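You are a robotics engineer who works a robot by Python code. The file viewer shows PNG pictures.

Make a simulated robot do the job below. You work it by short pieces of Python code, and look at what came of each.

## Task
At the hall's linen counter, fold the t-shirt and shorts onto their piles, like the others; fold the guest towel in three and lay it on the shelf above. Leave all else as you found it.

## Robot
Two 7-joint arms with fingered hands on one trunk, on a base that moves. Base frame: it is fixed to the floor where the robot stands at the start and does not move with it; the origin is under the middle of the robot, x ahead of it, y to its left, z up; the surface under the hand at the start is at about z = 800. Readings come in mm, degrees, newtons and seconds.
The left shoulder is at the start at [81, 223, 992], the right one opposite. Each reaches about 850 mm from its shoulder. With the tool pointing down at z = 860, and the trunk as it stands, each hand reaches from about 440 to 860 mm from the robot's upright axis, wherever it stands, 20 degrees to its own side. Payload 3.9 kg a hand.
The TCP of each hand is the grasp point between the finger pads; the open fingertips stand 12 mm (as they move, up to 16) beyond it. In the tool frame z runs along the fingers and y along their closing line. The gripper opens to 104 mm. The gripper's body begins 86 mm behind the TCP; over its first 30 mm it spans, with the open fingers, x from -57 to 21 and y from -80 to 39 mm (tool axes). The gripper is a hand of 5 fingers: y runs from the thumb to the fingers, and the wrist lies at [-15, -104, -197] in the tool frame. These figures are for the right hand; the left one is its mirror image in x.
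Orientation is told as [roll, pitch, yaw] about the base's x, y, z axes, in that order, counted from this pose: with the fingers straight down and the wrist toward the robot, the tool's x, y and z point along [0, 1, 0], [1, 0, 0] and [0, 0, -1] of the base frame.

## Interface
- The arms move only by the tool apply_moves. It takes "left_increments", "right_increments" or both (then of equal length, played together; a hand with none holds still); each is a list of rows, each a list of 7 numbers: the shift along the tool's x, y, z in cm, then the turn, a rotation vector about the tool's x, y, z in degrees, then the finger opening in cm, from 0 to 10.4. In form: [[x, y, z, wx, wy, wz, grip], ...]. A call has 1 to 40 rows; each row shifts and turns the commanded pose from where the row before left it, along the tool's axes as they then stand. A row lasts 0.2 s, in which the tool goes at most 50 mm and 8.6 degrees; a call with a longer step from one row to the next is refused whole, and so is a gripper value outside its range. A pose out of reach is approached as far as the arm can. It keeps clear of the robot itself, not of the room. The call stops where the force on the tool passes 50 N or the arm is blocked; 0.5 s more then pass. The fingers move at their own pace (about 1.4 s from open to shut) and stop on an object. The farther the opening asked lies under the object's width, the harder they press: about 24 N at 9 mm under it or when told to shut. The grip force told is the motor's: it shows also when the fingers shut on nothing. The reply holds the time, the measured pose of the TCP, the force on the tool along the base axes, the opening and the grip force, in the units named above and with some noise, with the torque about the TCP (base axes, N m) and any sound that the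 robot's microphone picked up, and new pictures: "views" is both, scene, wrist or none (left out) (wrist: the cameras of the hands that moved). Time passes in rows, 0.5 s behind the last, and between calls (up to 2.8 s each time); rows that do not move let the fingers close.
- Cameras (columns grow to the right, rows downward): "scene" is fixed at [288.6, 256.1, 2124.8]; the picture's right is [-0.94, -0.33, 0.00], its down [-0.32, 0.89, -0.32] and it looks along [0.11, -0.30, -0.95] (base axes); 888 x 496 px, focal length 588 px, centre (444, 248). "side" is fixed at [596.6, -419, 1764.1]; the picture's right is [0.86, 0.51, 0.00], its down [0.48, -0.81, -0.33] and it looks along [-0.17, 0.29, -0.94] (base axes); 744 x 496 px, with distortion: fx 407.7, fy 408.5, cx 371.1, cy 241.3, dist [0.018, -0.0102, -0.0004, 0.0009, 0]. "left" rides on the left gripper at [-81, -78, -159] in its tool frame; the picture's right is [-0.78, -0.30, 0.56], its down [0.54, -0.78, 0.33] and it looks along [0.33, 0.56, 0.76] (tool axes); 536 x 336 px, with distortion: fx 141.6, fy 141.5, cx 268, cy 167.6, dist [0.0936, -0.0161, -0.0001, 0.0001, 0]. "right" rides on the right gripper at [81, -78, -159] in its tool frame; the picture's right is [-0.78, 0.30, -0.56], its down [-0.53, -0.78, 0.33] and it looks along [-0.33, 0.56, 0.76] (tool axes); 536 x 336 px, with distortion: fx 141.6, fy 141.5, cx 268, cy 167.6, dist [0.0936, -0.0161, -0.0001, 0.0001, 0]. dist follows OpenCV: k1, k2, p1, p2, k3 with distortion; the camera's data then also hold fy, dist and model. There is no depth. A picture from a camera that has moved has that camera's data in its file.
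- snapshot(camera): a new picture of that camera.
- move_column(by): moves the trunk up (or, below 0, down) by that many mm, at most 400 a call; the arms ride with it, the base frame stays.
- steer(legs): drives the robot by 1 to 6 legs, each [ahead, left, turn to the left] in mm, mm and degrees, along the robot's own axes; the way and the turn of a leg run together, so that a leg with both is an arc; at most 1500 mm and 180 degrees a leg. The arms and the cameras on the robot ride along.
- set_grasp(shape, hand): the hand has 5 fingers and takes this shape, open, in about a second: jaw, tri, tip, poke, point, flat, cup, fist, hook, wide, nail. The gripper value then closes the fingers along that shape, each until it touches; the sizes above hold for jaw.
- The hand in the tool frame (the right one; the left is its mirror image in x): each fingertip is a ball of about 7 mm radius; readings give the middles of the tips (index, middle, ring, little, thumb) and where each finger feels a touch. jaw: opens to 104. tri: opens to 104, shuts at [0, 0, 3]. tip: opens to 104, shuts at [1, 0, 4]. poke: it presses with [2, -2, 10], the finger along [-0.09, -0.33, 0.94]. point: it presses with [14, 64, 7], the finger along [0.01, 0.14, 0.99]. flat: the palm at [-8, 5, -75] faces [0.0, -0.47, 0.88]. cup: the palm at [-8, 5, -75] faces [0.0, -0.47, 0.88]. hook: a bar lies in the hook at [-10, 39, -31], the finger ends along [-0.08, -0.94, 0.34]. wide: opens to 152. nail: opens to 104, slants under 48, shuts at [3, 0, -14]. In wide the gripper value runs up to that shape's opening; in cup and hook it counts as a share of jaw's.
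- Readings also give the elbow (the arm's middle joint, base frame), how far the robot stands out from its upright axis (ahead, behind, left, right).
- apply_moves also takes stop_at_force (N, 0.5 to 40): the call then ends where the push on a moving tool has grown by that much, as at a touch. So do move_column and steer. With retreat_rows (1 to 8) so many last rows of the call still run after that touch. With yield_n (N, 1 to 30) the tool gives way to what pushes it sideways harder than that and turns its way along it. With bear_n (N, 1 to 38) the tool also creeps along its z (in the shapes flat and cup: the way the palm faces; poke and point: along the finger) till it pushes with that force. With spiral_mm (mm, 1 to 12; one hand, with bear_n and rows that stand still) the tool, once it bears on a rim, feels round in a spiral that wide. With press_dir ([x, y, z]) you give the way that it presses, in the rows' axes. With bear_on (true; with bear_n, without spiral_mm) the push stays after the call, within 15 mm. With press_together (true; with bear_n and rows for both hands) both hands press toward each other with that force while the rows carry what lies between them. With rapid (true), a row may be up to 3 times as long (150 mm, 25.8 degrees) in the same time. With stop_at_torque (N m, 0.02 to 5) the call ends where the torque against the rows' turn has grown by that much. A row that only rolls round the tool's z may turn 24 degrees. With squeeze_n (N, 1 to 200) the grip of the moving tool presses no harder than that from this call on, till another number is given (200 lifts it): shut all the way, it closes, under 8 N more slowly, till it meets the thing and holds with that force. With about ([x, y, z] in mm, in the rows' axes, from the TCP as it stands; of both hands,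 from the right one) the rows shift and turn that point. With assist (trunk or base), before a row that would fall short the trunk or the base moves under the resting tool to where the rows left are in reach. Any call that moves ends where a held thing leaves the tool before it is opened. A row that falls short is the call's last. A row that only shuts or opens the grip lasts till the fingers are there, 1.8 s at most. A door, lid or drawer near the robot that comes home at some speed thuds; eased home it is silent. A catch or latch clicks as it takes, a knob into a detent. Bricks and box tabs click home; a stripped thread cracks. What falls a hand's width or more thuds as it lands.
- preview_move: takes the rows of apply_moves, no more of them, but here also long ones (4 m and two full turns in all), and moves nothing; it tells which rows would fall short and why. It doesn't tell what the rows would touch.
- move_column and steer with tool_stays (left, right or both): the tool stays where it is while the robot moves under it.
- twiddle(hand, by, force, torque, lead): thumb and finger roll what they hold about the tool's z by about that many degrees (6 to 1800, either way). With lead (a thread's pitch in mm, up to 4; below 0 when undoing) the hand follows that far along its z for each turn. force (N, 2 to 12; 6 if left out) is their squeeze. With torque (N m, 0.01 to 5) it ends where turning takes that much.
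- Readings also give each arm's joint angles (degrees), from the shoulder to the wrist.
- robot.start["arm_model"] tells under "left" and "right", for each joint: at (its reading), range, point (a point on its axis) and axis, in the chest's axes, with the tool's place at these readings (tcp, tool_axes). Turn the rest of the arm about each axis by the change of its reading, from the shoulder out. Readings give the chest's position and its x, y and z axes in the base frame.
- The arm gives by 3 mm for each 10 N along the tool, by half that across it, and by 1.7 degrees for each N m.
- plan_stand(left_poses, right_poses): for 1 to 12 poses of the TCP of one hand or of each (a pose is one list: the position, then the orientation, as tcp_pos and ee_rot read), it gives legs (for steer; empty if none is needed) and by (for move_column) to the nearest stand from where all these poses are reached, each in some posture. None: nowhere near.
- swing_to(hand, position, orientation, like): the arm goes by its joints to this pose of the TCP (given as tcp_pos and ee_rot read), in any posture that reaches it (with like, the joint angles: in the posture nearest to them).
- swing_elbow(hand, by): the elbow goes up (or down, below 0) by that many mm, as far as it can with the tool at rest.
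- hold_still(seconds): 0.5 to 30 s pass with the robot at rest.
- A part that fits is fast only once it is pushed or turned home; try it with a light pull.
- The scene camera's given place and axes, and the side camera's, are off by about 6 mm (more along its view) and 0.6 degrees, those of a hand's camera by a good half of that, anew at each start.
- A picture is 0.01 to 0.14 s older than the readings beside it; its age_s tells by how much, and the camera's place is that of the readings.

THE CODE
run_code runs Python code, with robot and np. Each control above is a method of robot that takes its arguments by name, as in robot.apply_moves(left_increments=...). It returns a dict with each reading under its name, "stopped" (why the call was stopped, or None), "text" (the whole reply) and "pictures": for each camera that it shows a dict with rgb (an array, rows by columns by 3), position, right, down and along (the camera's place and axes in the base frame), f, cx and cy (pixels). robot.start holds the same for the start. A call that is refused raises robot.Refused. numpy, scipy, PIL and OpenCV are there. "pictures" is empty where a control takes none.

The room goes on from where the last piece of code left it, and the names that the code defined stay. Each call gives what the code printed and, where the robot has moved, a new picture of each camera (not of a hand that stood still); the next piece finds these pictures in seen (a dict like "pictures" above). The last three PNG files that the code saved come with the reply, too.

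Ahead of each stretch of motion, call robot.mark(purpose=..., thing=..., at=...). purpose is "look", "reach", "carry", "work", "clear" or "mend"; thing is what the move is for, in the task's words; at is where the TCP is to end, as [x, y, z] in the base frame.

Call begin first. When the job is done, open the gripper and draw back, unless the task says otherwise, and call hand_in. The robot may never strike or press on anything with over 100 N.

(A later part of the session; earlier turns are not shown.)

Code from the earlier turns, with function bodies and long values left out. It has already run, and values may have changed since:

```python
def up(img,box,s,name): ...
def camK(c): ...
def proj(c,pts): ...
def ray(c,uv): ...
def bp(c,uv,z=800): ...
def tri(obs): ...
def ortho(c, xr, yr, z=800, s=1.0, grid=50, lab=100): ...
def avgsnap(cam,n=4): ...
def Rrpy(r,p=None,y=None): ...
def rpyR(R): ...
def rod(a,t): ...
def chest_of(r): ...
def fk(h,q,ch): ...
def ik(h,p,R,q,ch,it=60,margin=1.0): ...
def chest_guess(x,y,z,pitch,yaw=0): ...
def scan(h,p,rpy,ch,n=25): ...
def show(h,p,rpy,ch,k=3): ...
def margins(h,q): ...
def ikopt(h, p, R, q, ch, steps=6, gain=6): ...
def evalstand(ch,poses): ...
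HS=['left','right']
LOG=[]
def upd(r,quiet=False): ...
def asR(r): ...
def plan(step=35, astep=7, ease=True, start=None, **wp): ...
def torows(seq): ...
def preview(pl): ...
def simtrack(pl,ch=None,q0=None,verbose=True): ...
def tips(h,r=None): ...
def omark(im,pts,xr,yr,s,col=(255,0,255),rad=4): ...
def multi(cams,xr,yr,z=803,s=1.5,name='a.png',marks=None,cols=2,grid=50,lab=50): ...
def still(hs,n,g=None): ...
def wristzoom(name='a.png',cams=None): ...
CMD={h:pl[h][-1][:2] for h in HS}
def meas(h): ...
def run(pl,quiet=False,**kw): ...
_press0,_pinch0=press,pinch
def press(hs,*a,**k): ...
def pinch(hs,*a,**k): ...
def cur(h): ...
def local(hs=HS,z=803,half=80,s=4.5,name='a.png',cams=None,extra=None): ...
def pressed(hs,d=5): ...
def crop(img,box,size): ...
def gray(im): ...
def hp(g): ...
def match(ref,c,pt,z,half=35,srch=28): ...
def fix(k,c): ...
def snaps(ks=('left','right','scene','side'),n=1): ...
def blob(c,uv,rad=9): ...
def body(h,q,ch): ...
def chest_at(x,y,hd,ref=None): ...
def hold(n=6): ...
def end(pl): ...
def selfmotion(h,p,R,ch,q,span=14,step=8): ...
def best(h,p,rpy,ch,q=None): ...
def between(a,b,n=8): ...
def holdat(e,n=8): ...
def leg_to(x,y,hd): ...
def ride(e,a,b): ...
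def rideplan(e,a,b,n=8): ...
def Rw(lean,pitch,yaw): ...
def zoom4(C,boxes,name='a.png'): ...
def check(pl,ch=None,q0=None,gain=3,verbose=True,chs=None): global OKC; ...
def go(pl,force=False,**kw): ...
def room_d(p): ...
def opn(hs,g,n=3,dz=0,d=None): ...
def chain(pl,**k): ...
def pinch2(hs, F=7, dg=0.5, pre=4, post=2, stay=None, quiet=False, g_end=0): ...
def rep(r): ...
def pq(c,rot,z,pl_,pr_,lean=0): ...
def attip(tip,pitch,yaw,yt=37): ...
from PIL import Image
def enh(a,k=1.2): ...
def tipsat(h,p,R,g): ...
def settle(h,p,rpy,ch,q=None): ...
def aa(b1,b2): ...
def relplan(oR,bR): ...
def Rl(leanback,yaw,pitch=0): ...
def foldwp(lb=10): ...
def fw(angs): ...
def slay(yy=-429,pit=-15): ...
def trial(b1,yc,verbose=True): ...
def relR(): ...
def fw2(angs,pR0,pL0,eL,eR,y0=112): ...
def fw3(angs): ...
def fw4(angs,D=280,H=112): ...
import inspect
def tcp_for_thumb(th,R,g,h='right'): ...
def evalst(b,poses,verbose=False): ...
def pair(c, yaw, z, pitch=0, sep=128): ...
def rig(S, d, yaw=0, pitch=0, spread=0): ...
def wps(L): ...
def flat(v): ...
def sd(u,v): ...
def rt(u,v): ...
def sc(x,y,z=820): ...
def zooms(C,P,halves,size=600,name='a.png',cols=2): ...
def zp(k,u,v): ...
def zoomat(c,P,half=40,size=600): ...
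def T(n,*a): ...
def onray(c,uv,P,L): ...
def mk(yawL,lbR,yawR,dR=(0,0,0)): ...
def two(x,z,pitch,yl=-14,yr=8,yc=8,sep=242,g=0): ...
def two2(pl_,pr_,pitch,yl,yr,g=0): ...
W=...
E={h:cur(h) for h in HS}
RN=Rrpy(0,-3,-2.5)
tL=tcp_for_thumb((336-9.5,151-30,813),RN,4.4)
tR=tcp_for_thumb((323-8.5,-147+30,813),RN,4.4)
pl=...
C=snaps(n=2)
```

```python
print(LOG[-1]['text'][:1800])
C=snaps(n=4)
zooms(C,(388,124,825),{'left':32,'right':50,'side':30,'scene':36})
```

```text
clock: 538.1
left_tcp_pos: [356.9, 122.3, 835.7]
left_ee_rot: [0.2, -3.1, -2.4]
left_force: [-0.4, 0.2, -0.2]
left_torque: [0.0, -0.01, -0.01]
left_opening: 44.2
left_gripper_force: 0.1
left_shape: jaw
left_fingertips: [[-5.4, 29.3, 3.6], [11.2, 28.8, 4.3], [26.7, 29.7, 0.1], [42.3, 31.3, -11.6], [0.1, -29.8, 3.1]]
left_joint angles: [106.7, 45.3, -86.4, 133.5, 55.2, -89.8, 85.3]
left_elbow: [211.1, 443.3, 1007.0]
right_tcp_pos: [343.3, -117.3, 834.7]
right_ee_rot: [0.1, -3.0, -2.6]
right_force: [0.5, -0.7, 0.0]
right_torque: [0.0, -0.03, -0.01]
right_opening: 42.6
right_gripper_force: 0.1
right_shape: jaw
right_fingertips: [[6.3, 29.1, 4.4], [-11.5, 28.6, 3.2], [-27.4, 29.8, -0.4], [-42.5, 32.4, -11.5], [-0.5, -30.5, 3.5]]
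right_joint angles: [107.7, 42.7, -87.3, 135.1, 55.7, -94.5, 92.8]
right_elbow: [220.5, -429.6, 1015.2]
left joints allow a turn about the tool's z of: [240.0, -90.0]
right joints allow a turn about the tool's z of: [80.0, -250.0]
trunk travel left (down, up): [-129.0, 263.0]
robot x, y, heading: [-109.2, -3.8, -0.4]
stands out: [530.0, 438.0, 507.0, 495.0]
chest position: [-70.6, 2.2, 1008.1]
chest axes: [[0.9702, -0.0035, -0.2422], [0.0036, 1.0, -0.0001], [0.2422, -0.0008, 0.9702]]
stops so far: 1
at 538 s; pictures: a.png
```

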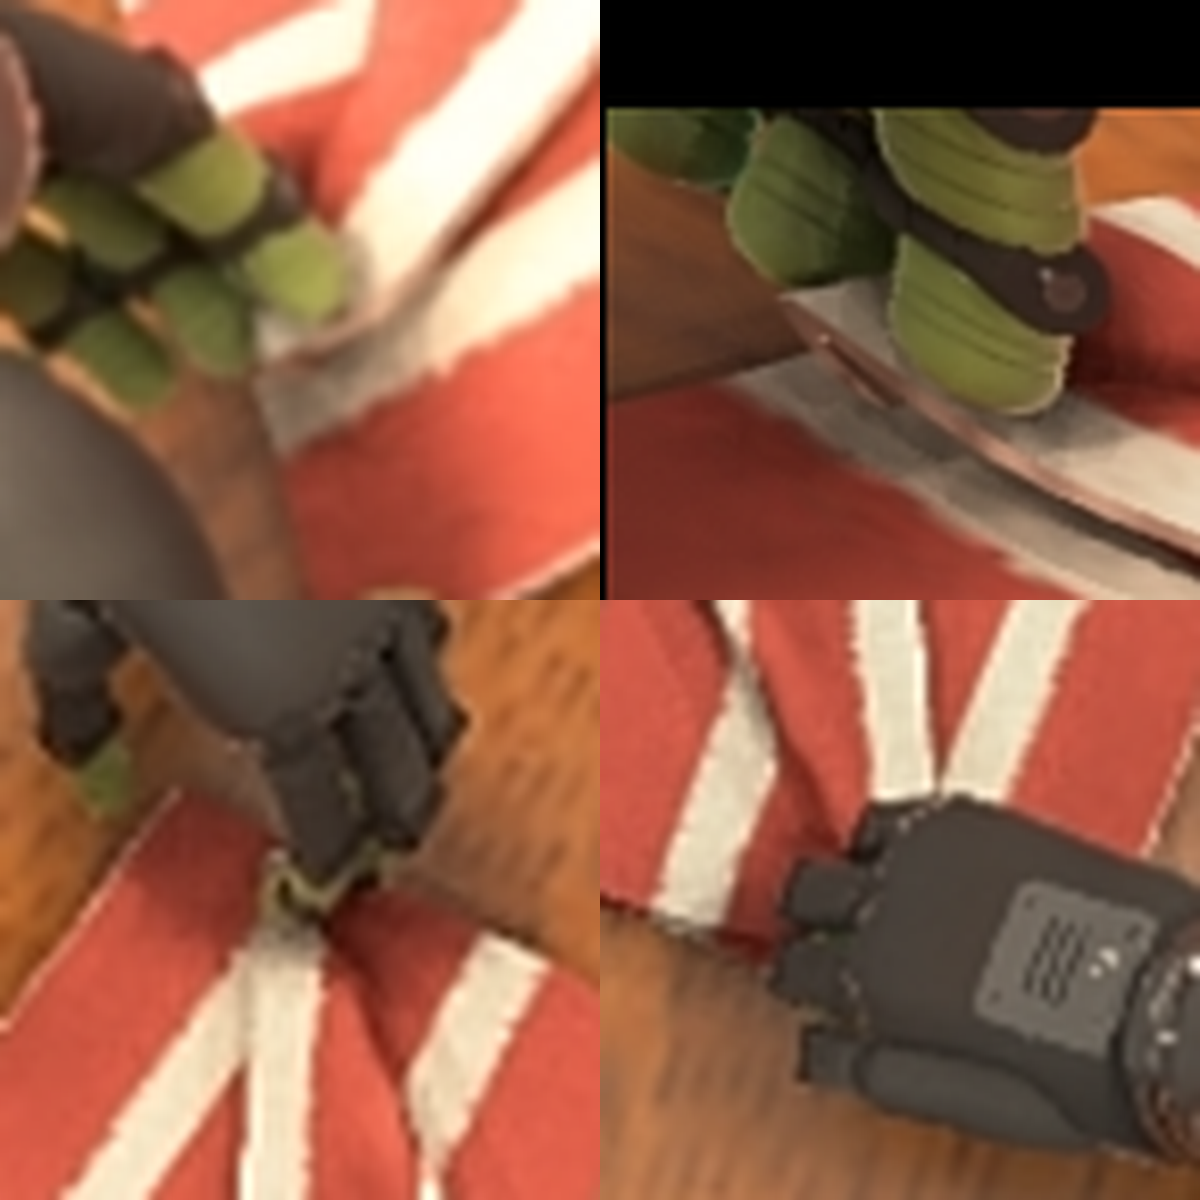

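```python
p,R=cur('left')
robot.mark(purpose='mend',thing='guest towel',at=list((p+[14,0,45]).round()))
pl=plan(step=20,left=[(p+[14,0,45],R,4.4)])
r=go(pl)
C=snaps(n=3)
zooms(C,(400,124,850),{'left':32,'right':60,'side':30,'scene':36},size=500)
```

```text
left err 0 margin 11(j4)  | elb [ 208.  440. 1060.] q [119.  45. -90. 129.  65. -86.  83.]
  arm-arm 29 at row 0 of 5 OK
preview 5 rows: every row is in reach
t 539.9 stopped: None base [-109.2, -3.8, -0.4]
  left [370.6, 122.5, 879.9] [0.2, -2.9, -2.4] F [0.1, 0.0, 0.1] op 44.0 elb [ 215.  437. 1033.] q [111.  44. -82. 129.  62. -91.  80.]
  right [343.5, -117.4, 834.9] [0.1, -2.8, -2.7] F [-0.3, -0.4, 0.1] op 42.6 elb [ 221. -431. 1018.] q [108.  43. -87. 135.  56. -94.  93.]
at 540 s; pictures: scene, left, side, a.png
```

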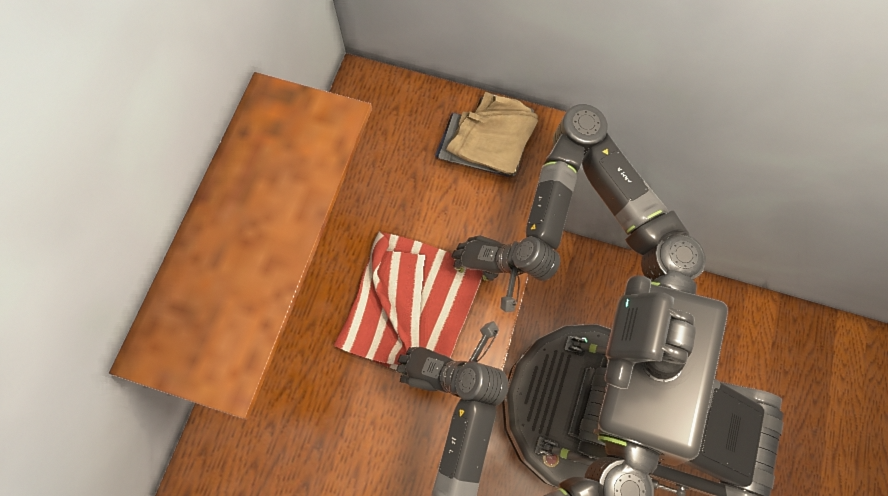

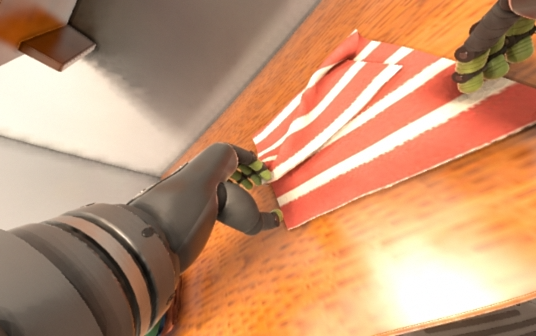

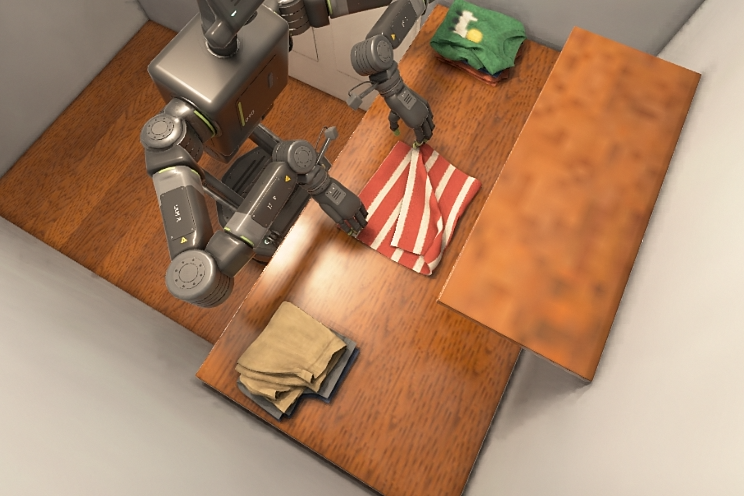

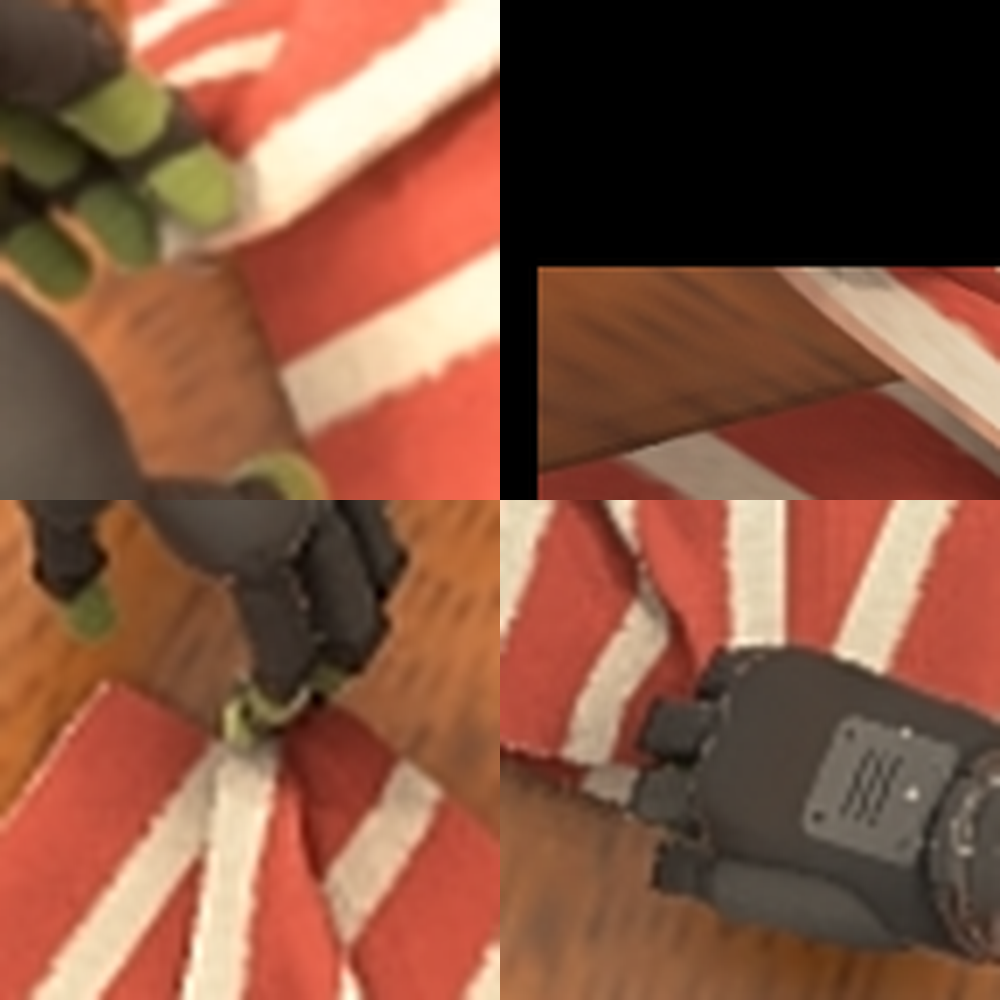

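```python
RR=Rrpy(0,0,18)
robot.mark(purpose='mend',thing='guest towel',at=[468,-18,820])
pl=plan(step=28,right=[((372,-96,866),(0,-2,4),2.0),((455,-28,862),RR,2.0),((468,-18,826),RR,2.0)])
r=go(pl,force=False)
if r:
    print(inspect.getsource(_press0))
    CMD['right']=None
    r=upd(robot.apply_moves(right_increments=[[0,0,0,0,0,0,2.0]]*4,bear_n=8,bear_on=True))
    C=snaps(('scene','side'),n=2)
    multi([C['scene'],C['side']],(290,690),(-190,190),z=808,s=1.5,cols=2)
```

```text
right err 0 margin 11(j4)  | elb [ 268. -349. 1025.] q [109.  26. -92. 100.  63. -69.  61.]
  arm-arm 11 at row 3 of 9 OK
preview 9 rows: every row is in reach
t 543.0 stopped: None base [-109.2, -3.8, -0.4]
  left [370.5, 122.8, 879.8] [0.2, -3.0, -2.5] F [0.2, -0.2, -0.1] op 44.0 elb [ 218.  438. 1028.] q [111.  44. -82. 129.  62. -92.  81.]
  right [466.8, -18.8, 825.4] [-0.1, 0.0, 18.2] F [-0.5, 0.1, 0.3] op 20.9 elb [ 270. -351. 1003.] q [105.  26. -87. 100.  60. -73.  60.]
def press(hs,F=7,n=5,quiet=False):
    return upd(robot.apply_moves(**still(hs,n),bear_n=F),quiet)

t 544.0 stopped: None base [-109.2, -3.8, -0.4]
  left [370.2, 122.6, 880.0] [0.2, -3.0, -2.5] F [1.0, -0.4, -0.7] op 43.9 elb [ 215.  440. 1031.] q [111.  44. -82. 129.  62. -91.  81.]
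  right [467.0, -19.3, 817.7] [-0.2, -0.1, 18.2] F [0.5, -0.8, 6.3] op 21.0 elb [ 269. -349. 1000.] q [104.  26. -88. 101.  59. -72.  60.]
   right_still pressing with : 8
at 544 s; pictures: scene, right, side, a.png
```

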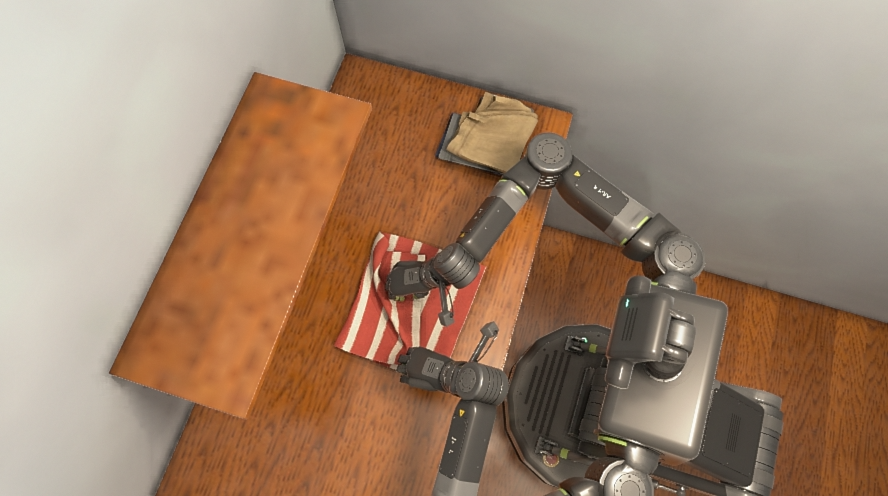

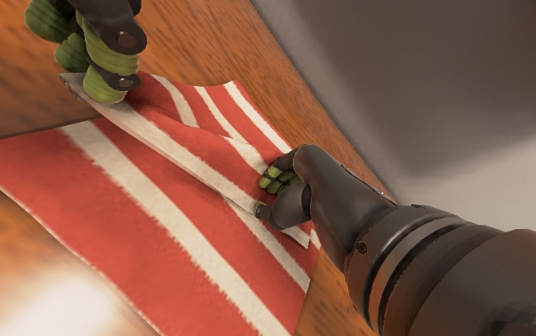

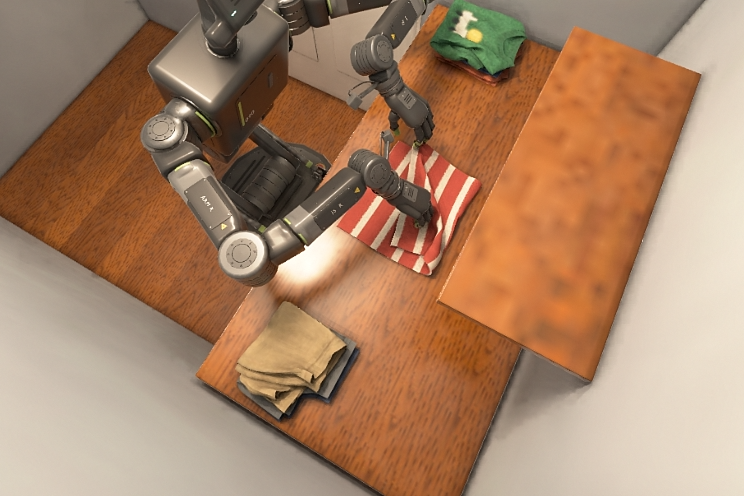

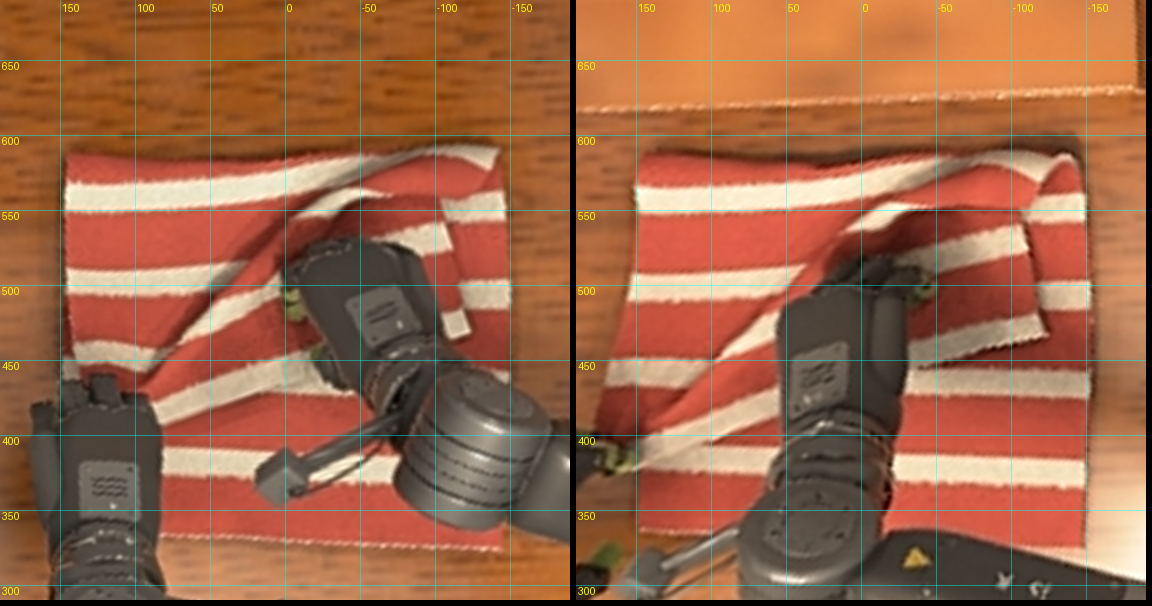

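```python
p,R=cur('left')
robot.mark(purpose='mend',thing='guest towel',at=list((p+[42,24,50]).round()))
pl=plan(step=12,left=[(p+[42,24,50],R,4.4)])
r=go(pl,stop_at_force=9)
C=snaps(('scene','side','right'),n=2)
multi([C['scene'],C['side']],(290,690),(-190,190),z=808,s=1.5,cols=2)
```

```text
left err 0 margin 16(j4)  | elb [ 196.  448. 1078.] q [123.  46. -89. 118.  71. -84.  71.]
  arm-arm 38 at row 0 of 8 OK
preview 8 rows: every row is in reach
t 547.4 stopped: None base [-109.2, -3.8, -0.4]
  left [411.8, 145.8, 931.2] [0.2, -3.0, -2.5] F [0.3, 0.0, -0.4] op 43.9 elb [ 206.  445. 1050.] q [115.  46. -79. 119.  68. -90.  69.]
  right [467.3, -19.2, 817.8] [-0.1, -0.1, 18.1] F [-0.4, -0.8, 7.9] op 17.9 elb [ 269. -349. 1000.] q [104.  26. -87. 100.  59. -72.  60.]
   right_still pressing with : 8
at 547 s; pictures: scene, left, side, a.png
```

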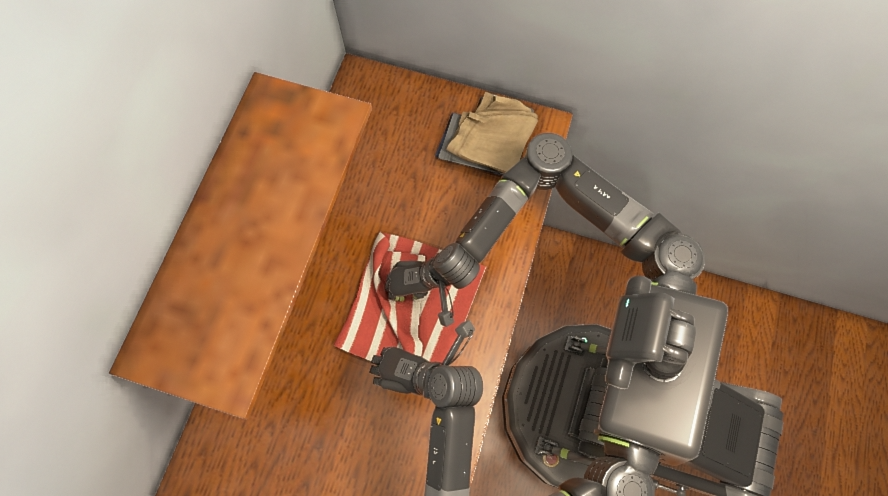

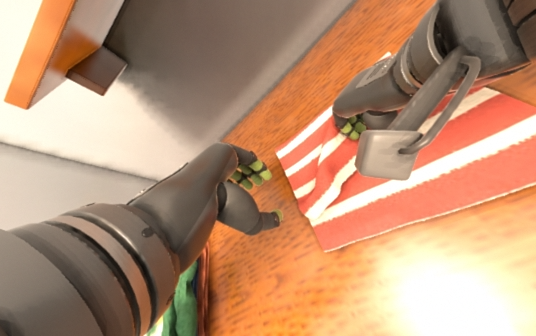

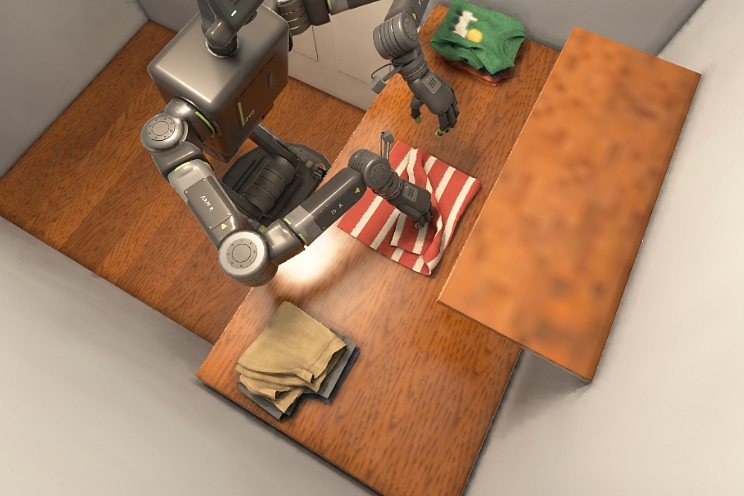

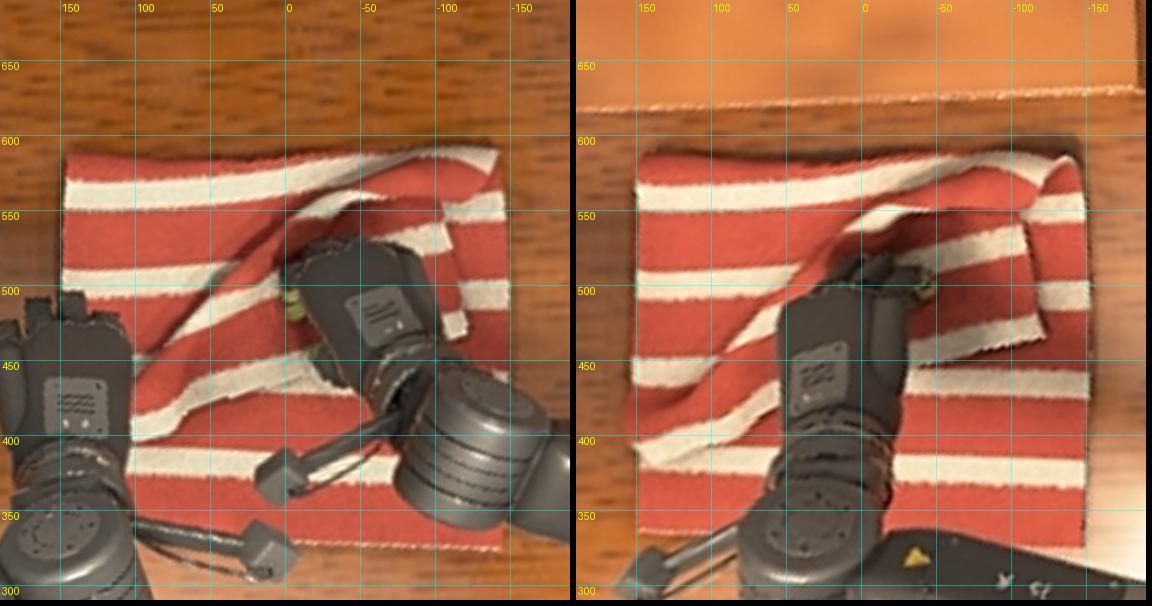

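```python
CMD['right']=None
tL=tcp_for_thumb((335-9,116,813),RN,3.8);tR=tcp_for_thumb((324-9,-116,813),RN,4.2);print(tL,tR)
pr,Rr=meas('right');pl_,Rl_=meas('left')
robot.mark(purpose='mend',thing='guest towel',at=list(tR.round()))
pl=plan(step=28,start=pressed(['right']),left=[(pl_+[-8,0,0],RN,3.8),((372,138,890),RN,3.8),(tL+[0,0,18],RN,3.8)],
   right=[(pr+[0,0,36],Rr,2.0),((385,-95,868),(0,-2,4),4.2),(tR+[0,0,18],RN,4.2)])
r=go(pl,force=True)
C=snaps(n=2)
multi([C['scene'],C['side']],(290,690),(-190,190),z=808,s=1.5,cols=2)
local(HS,z=803,half=60,s=4.5,name='b.png',cams=C)
```

```text
[352.28163668 114.85251896 817.38279144] [ 343.2769948  -117.23460026  817.48746336]
left err 0 margin 11(j4)  | elb [ 214.  436. 1048.] q [116.  44. -97. 133.  58. -84.  90.]
right err 0 margin 9(j4)  | elb [ 214. -429. 1052.] q [117.  43. -97. 135.  58. -88.  96.]
  arm-arm 22 at row 9 of 10 OK
preview 10 rows: every row is in reach
t 550.6 stopped: None base [-109.2, -3.8, -0.4]
  left [353.0, 115.0, 835.1] [0.2, -3.0, -2.5] F [-0.6, -0.3, 0.1] op 38.2 elb [ 219.  434. 1011.] q [106.  44. -86. 134.  55. -91.  86.]
  right [344.2, -117.1, 835.2] [0.1, -2.7, -2.4] F [-0.7, 0.1, 0.0] op 41.2 elb [ 219. -428. 1015.] q [107.  43. -86. 135.  56. -95.  92.]
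at 551 s; pictures: scene, right, left, side, a.png, b.png
```

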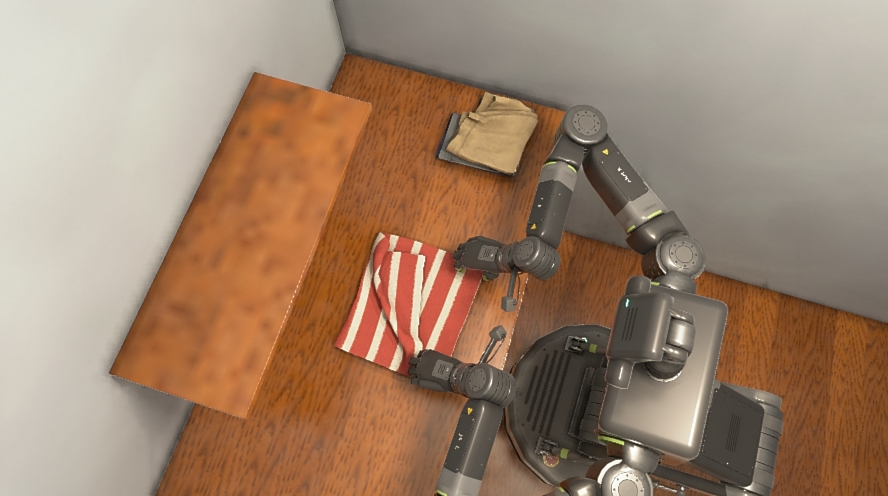

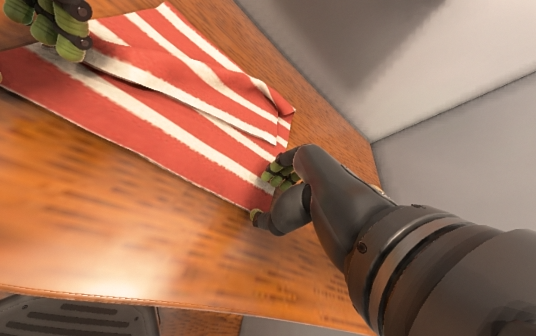

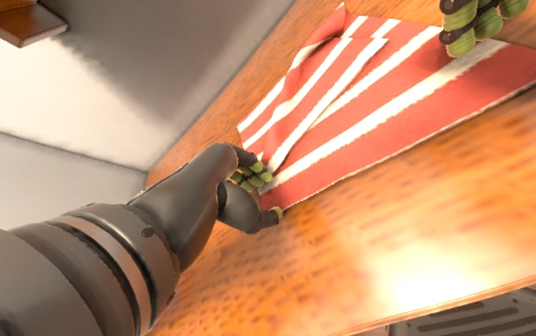

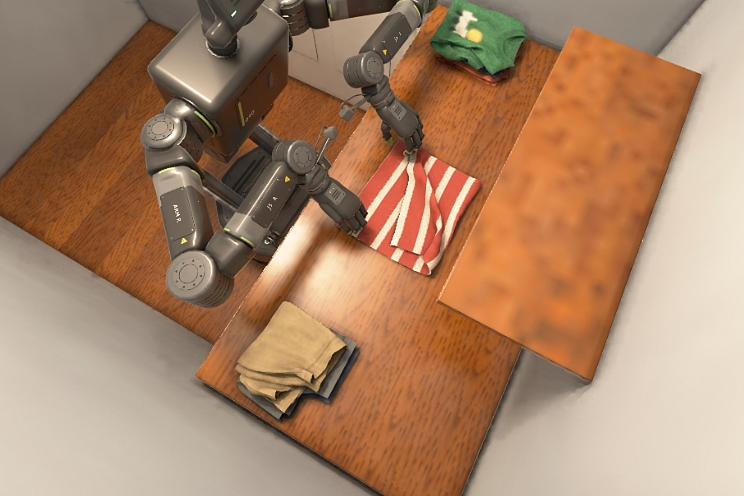

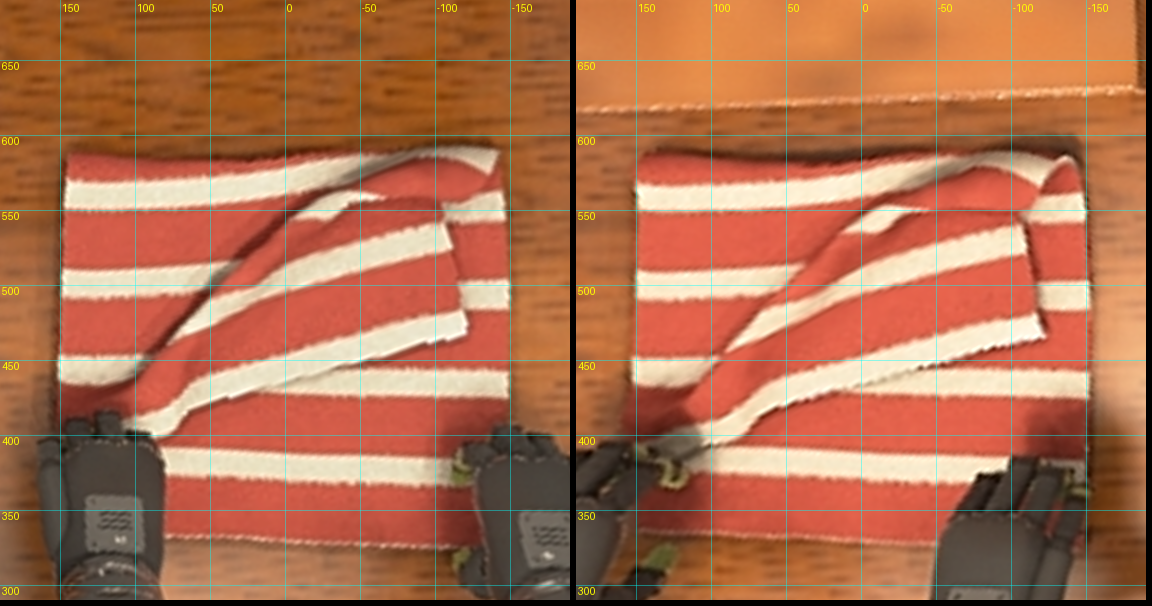

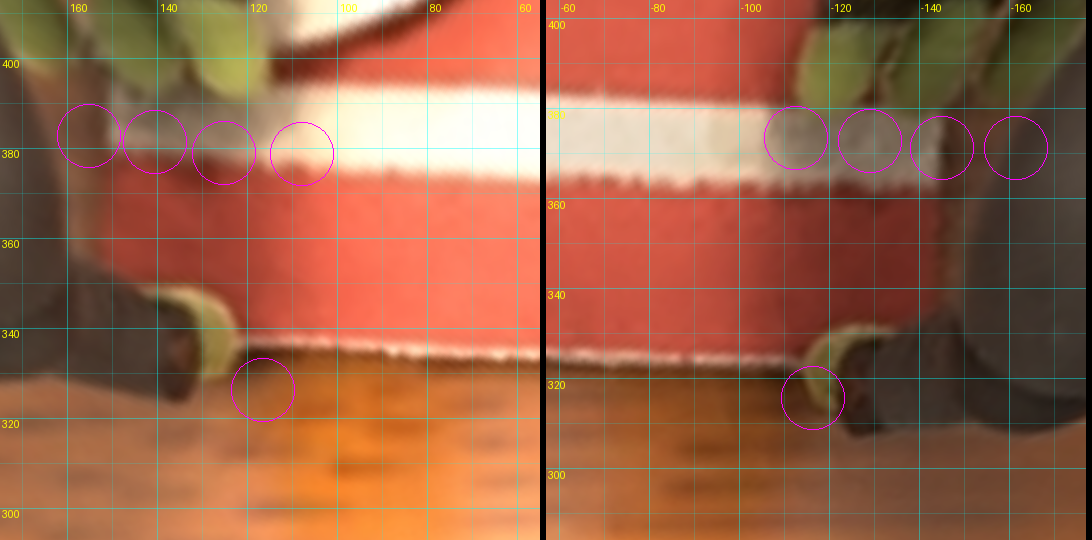

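```python
pl=plan(step=12,left=[(tL+[0,0,-1],RN,3.8)],right=[(tR+[-2.5,0,-1],RN,4.2)])
r=go(pl,force=True)
if r:
    robot.mark(purpose='mend',thing='guest towel',at=list(tR.round()))
    r=pinch(HS,F=7,pre=2,squeeze_n=15)
    print(tips('left').round(),tips('right').round(),r['left_gripper_force'],r['right_gripper_force'])
    C=snaps(('left','right','side'),n=3)
    o=Image.new('RGB',(1200,600))
    o.paste(zoomat(C['left'],meas('left')[0],40)[0],(0,0));o.paste(zoomat(C['right'],meas('right')[0],40)[0],(600,0));o.save('a.png')
```

```text
left err 0 margin 10(j4)  | elb [ 218.  437. 1021.] q [110.  44. -94. 134.  53. -86.  90.]
right err 0 margin 8(j4)  | elb [ 218. -429. 1030.] q [112.  43. -96. 136.  54. -90.  97.]
  arm-arm 22 at row 0 of 4 OK
preview 4 rows: every row is in reach
t 551.8 stopped: None base [-109.2, -3.8, -0.4]
  left [352.7, 114.8, 817.6] [-0.2, -3.1, -2.5] F [0.0, 0.0, -0.2] op 38.2 elb [219. 435. 997.] q [104.  44. -88. 134.  51. -90.  88.]
  right [340.0, -117.3, 817.8] [0.0, -3.3, -2.4] F [0.5, 0.5, -0.2] op 41.2 elb [ 218. -431. 1001.] q [105.  43. -88. 136.  52. -95.  94.]
t 555.5 stopped: None base [-109.2, -3.8, -0.4]
  left [354.8, 113.0, 812.5] [-0.3, -3.7, -2.4] F [1.4, -1.2, 8.8] op 9.8 elb [219. 438. 994.] q [103.  44. -88. 134.  50. -89.  88.]
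  right [340.9, -118.0, 812.7] [0.1, -3.8, -2.6] F [1.7, 0.2, 7.6] op 12.1 elb [ 219. -430.  995.] q [104.  43. -89. 136.  50. -94.  94.]
[[364. 107. 809.]
 [368. 123. 810.]
 [363. 140. 813.]
 [365. 156. 825.]
 [349. 112. 811.]] [[ 353. -113.  811.]
 [ 352. -129.  811.]
 [ 347. -147.  813.]
 [ 350. -161.  826.]
 [ 338. -116.  813.]] 14.7 14.4
at 556 s; pictures: scene, right, left, side, a.png
```

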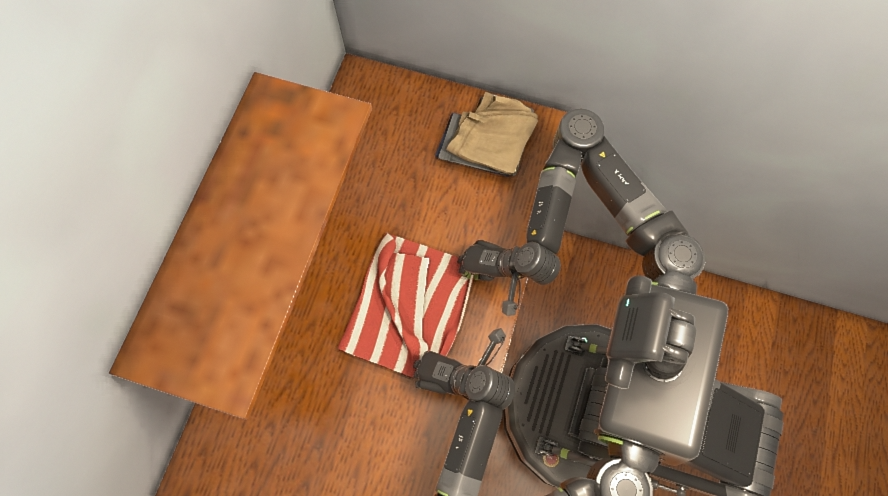

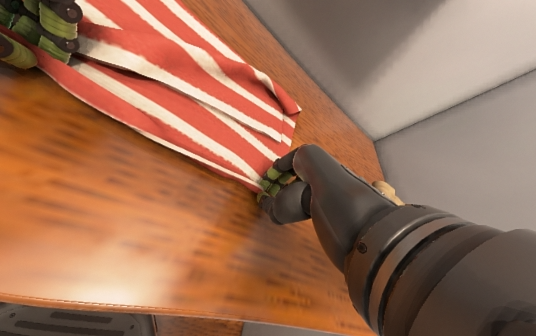

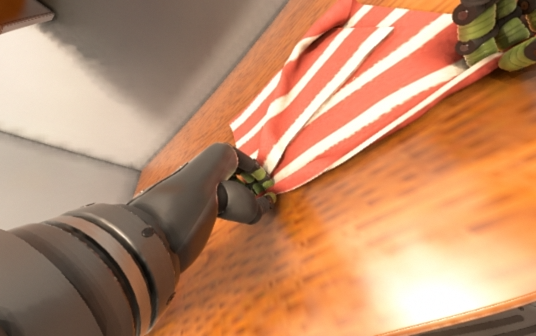

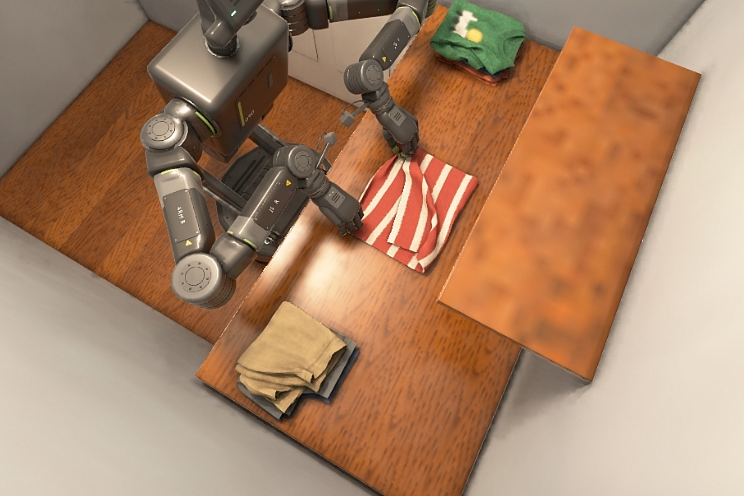

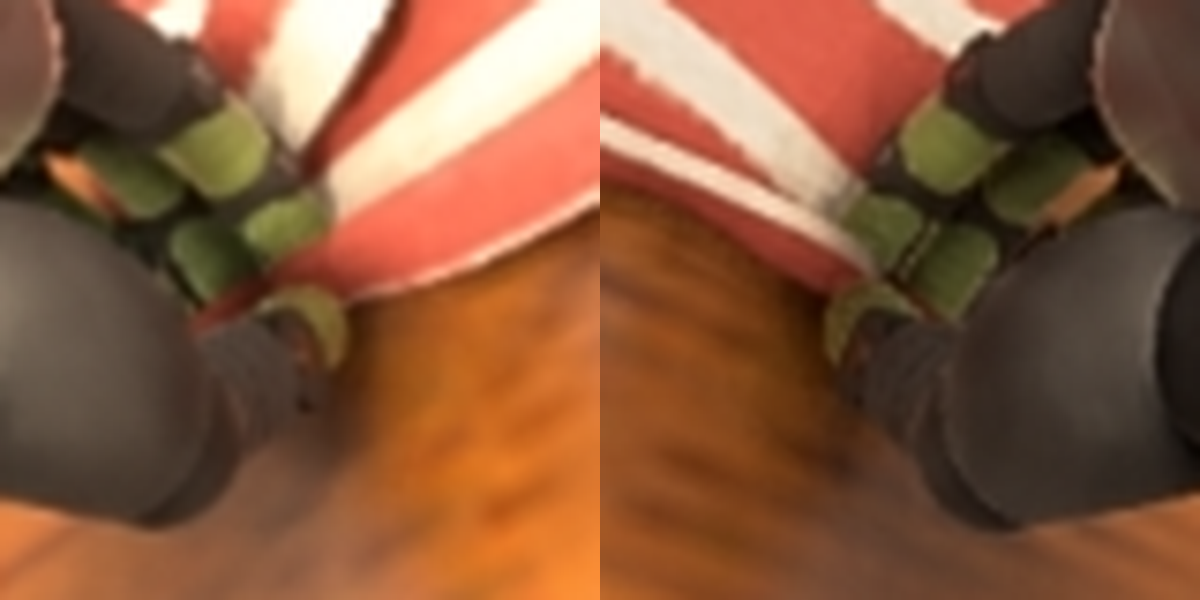

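```python
robot.mark(purpose='mend',thing='guest towel',at=[335,-114,1292])
W=[two2((360,114,860),(348,-119,860),-4,-3,-1),two2((372,117,1000),(366,-118,1000),-7,-4,2),two2((360,120,1170),(358,-115,1170),-10,-5,4),two2((337,121,1292),(337,-114,1292),-14,-5,4)]
pl=plan(step=30,start=pressed(HS),**wps(W))
r=go(pl,force=True)
C=snaps(n=1)
```

```text
left err 0 margin 10(j6)  | elb [ 136.  359. 1246.] q [ 159.   27.  -75.   77.   93. -105.   48.]
right err 0 margin 8(j4)  | elb [ 134. -351. 1248.] q [ 159.   27.  -75.   77.   92. -105.   49.]
  arm-arm 23 at row 0 of 19 OK
preview 19 rows: every row is in reach
t 559.9 stopped: None base [-109.2, -3.8, -0.4]
  left [340.9, 122.1, 1292.8] [0.0, -13.1, -4.9] F [-0.9, -0.6, -0.4] op 3.8 elb [ 148.  350. 1238.] q [ 156.   26.  -70.   76.   89. -108.   48.]
  right [341.5, -112.2, 1293.5] [-0.1, -13.7, 4.4] F [-0.2, -0.3, -0.2] op 6.2 elb [ 149. -342. 1243.] q [ 156.   25.  -69.   76.   88. -108.   48.]
at 561 s; pictures: scene, right, left, side
```

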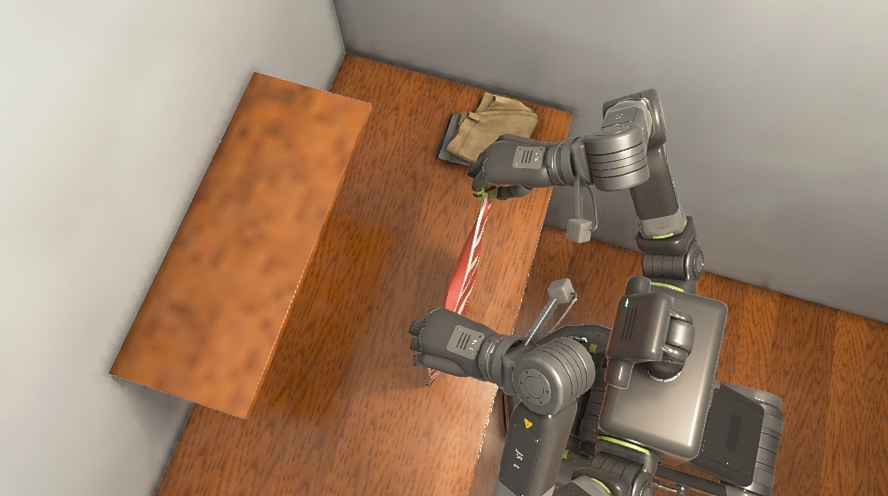

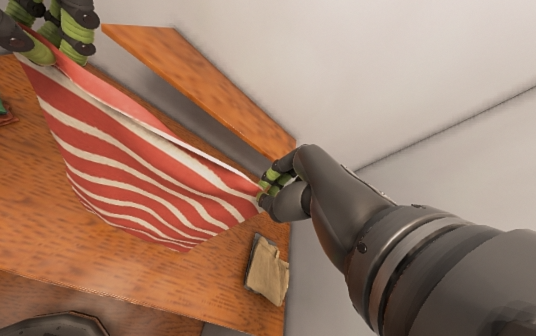

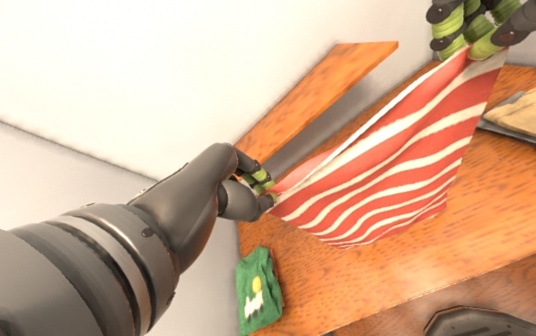

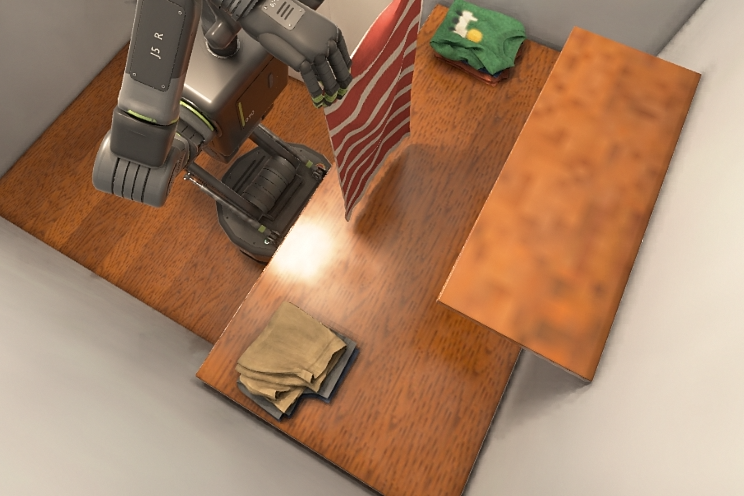

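```python
W=[two(305,1266,-15,-5,4,4,235),two(360,1228,-16,-5,4,4,235),two(465,1130,-17,-5,4,3,235),two(566,1020,-19,-4,3,2,235),two(668,930,-22,-4,2,2,235)]
robot.mark(purpose='work',thing='guest towel',at=[668,-116,930])
pl=plan(step=30,**wps(W));r=go(pl)
C=snaps(n=2)
multi([C['scene'],C['side']],(260,720),(-220,220),z=803,s=1.6,cols=2)
```

```text
left err 0 margin 7(j6) shelf 26(b1 r13) | elb [ 273.  344. 1030.] q [110.  25. -86.  69.  50. -55.  52.]
right err 0 margin 7(j6) shelf 35(b1 r14) | elb [ 273. -335. 1033.] q [110.  24. -87.  69.  49. -57.  54.]
  arm-arm 39 at row 20 of 21 OK
preview 21 rows: every row is in reach
t 566.6 stopped: None base [-109.2, -3.8, -0.4]
  left [668.6, 117.7, 930.4] [0.1, -22.0, -4.3] F [-1.3, -0.9, 0.1] op 3.7 elb [ 272.  341. 1040.] q [112.  25. -89.  70.  51. -54.  53.]
  right [666.3, -118.0, 928.7] [0.1, -21.6, 1.7] F [-0.5, 0.6, 0.4] op 6.1 elb [ 269. -338. 1041.] q [112.  24. -90.  70.  50. -56.  56.]
at 569 s; pictures: scene, right, left, side, a.png
```

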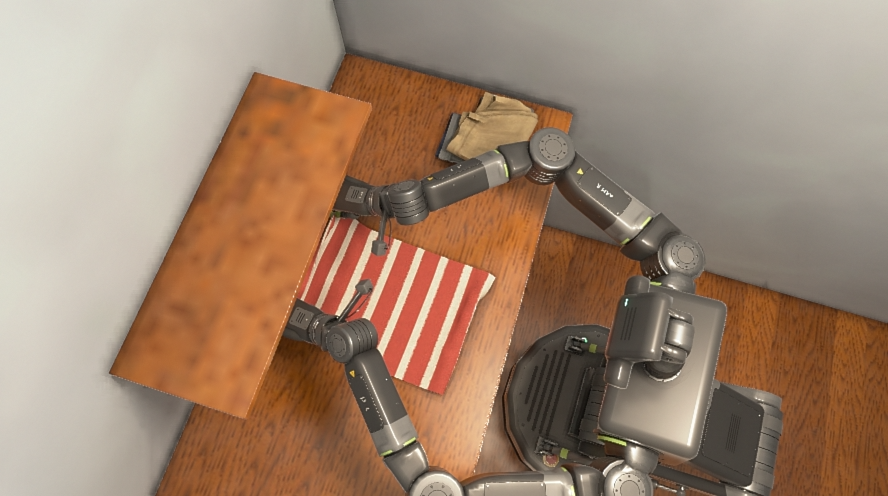

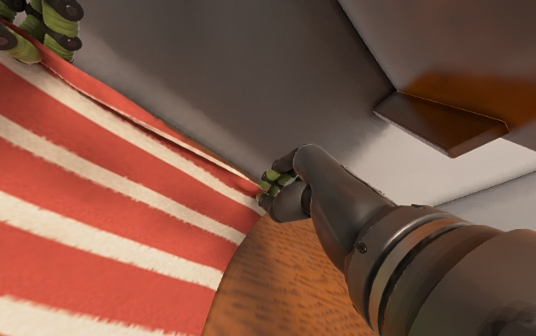

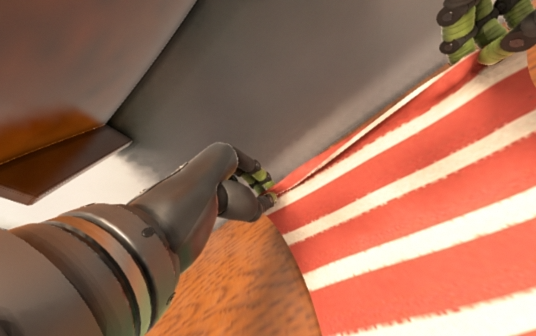

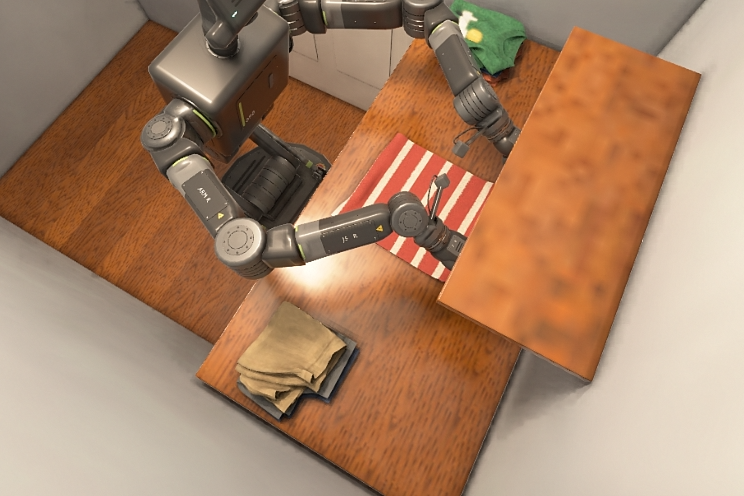

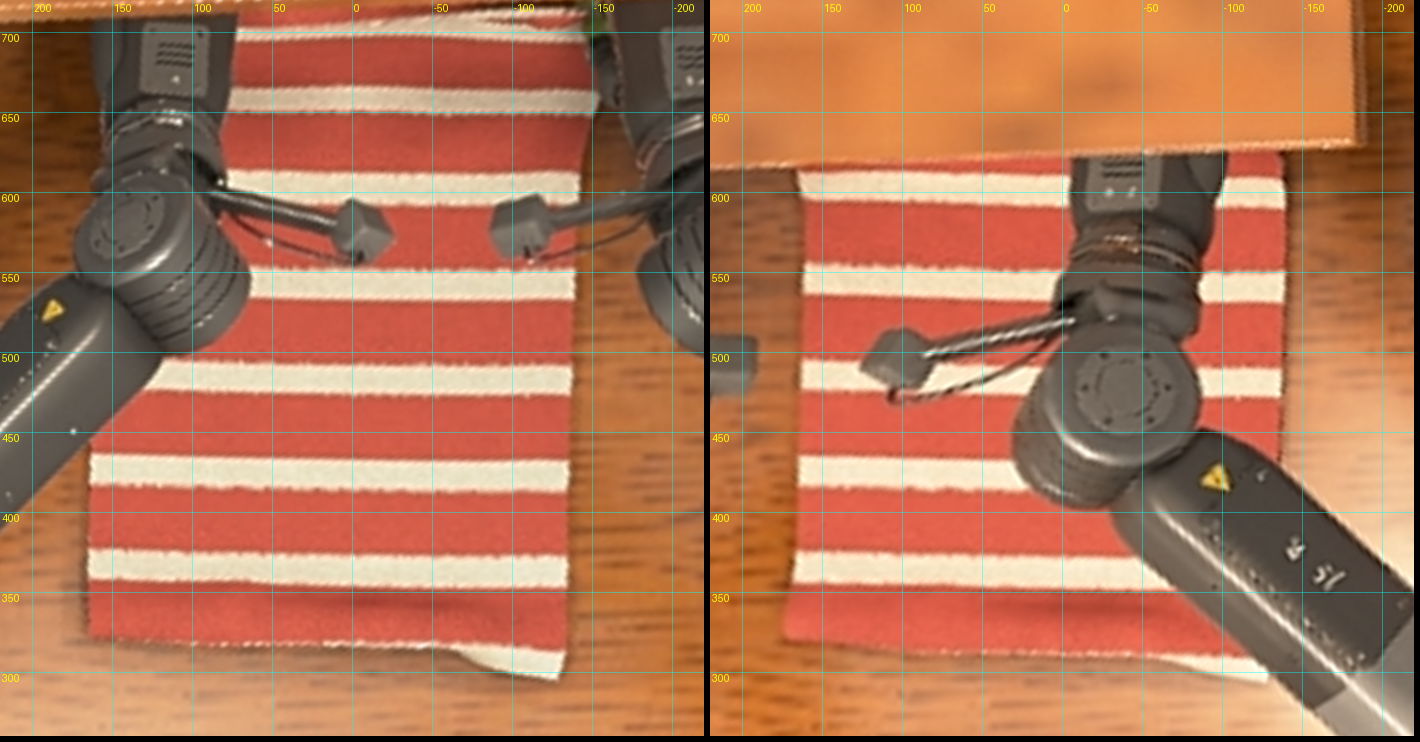

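```python
W=[two(735,912,-29,-4,2,4,235)]
robot.mark(purpose='work',thing='guest towel',at=[735,-114,912])
pl=plan(step=25,**wps(W));r=go(pl)
C=snaps(n=2)
multi([C['scene'],C['side']],(260,720),(-220,220),z=803,s=1.6,cols=2)
```

```text
left err 0 margin 40(j2) shelf 43(b11 r2) | elb [ 289.  303. 1008.] q [106.  17. -86.  51.  44. -41.  49.]
right err 0 margin 38(j2)  | elb [ 289. -291. 1011.] q [106.  15. -87.  50.  42. -43.  53.]
  arm-arm 40 at row 0 of 5 OK
preview 5 rows: every row is in reach
t 571.1 stopped: None base [-109.2, -3.8, -0.4]
  left [735.5, 120.7, 913.9] [0.1, -29.2, -4.1] F [-0.6, 0.1, -0.5] op 3.7 elb [ 285.  302. 1012.] q [107.  17. -88.  51.  45. -40.  51.]
  right [734.6, -113.3, 911.1] [0.1, -28.9, 1.8] F [0.4, 0.0, -0.5] op 6.0 elb [ 289. -291. 1015.] q [107.  16. -89.  51.  43. -42.  54.]
at 571 s; pictures: scene, right, left, side, a.png
```

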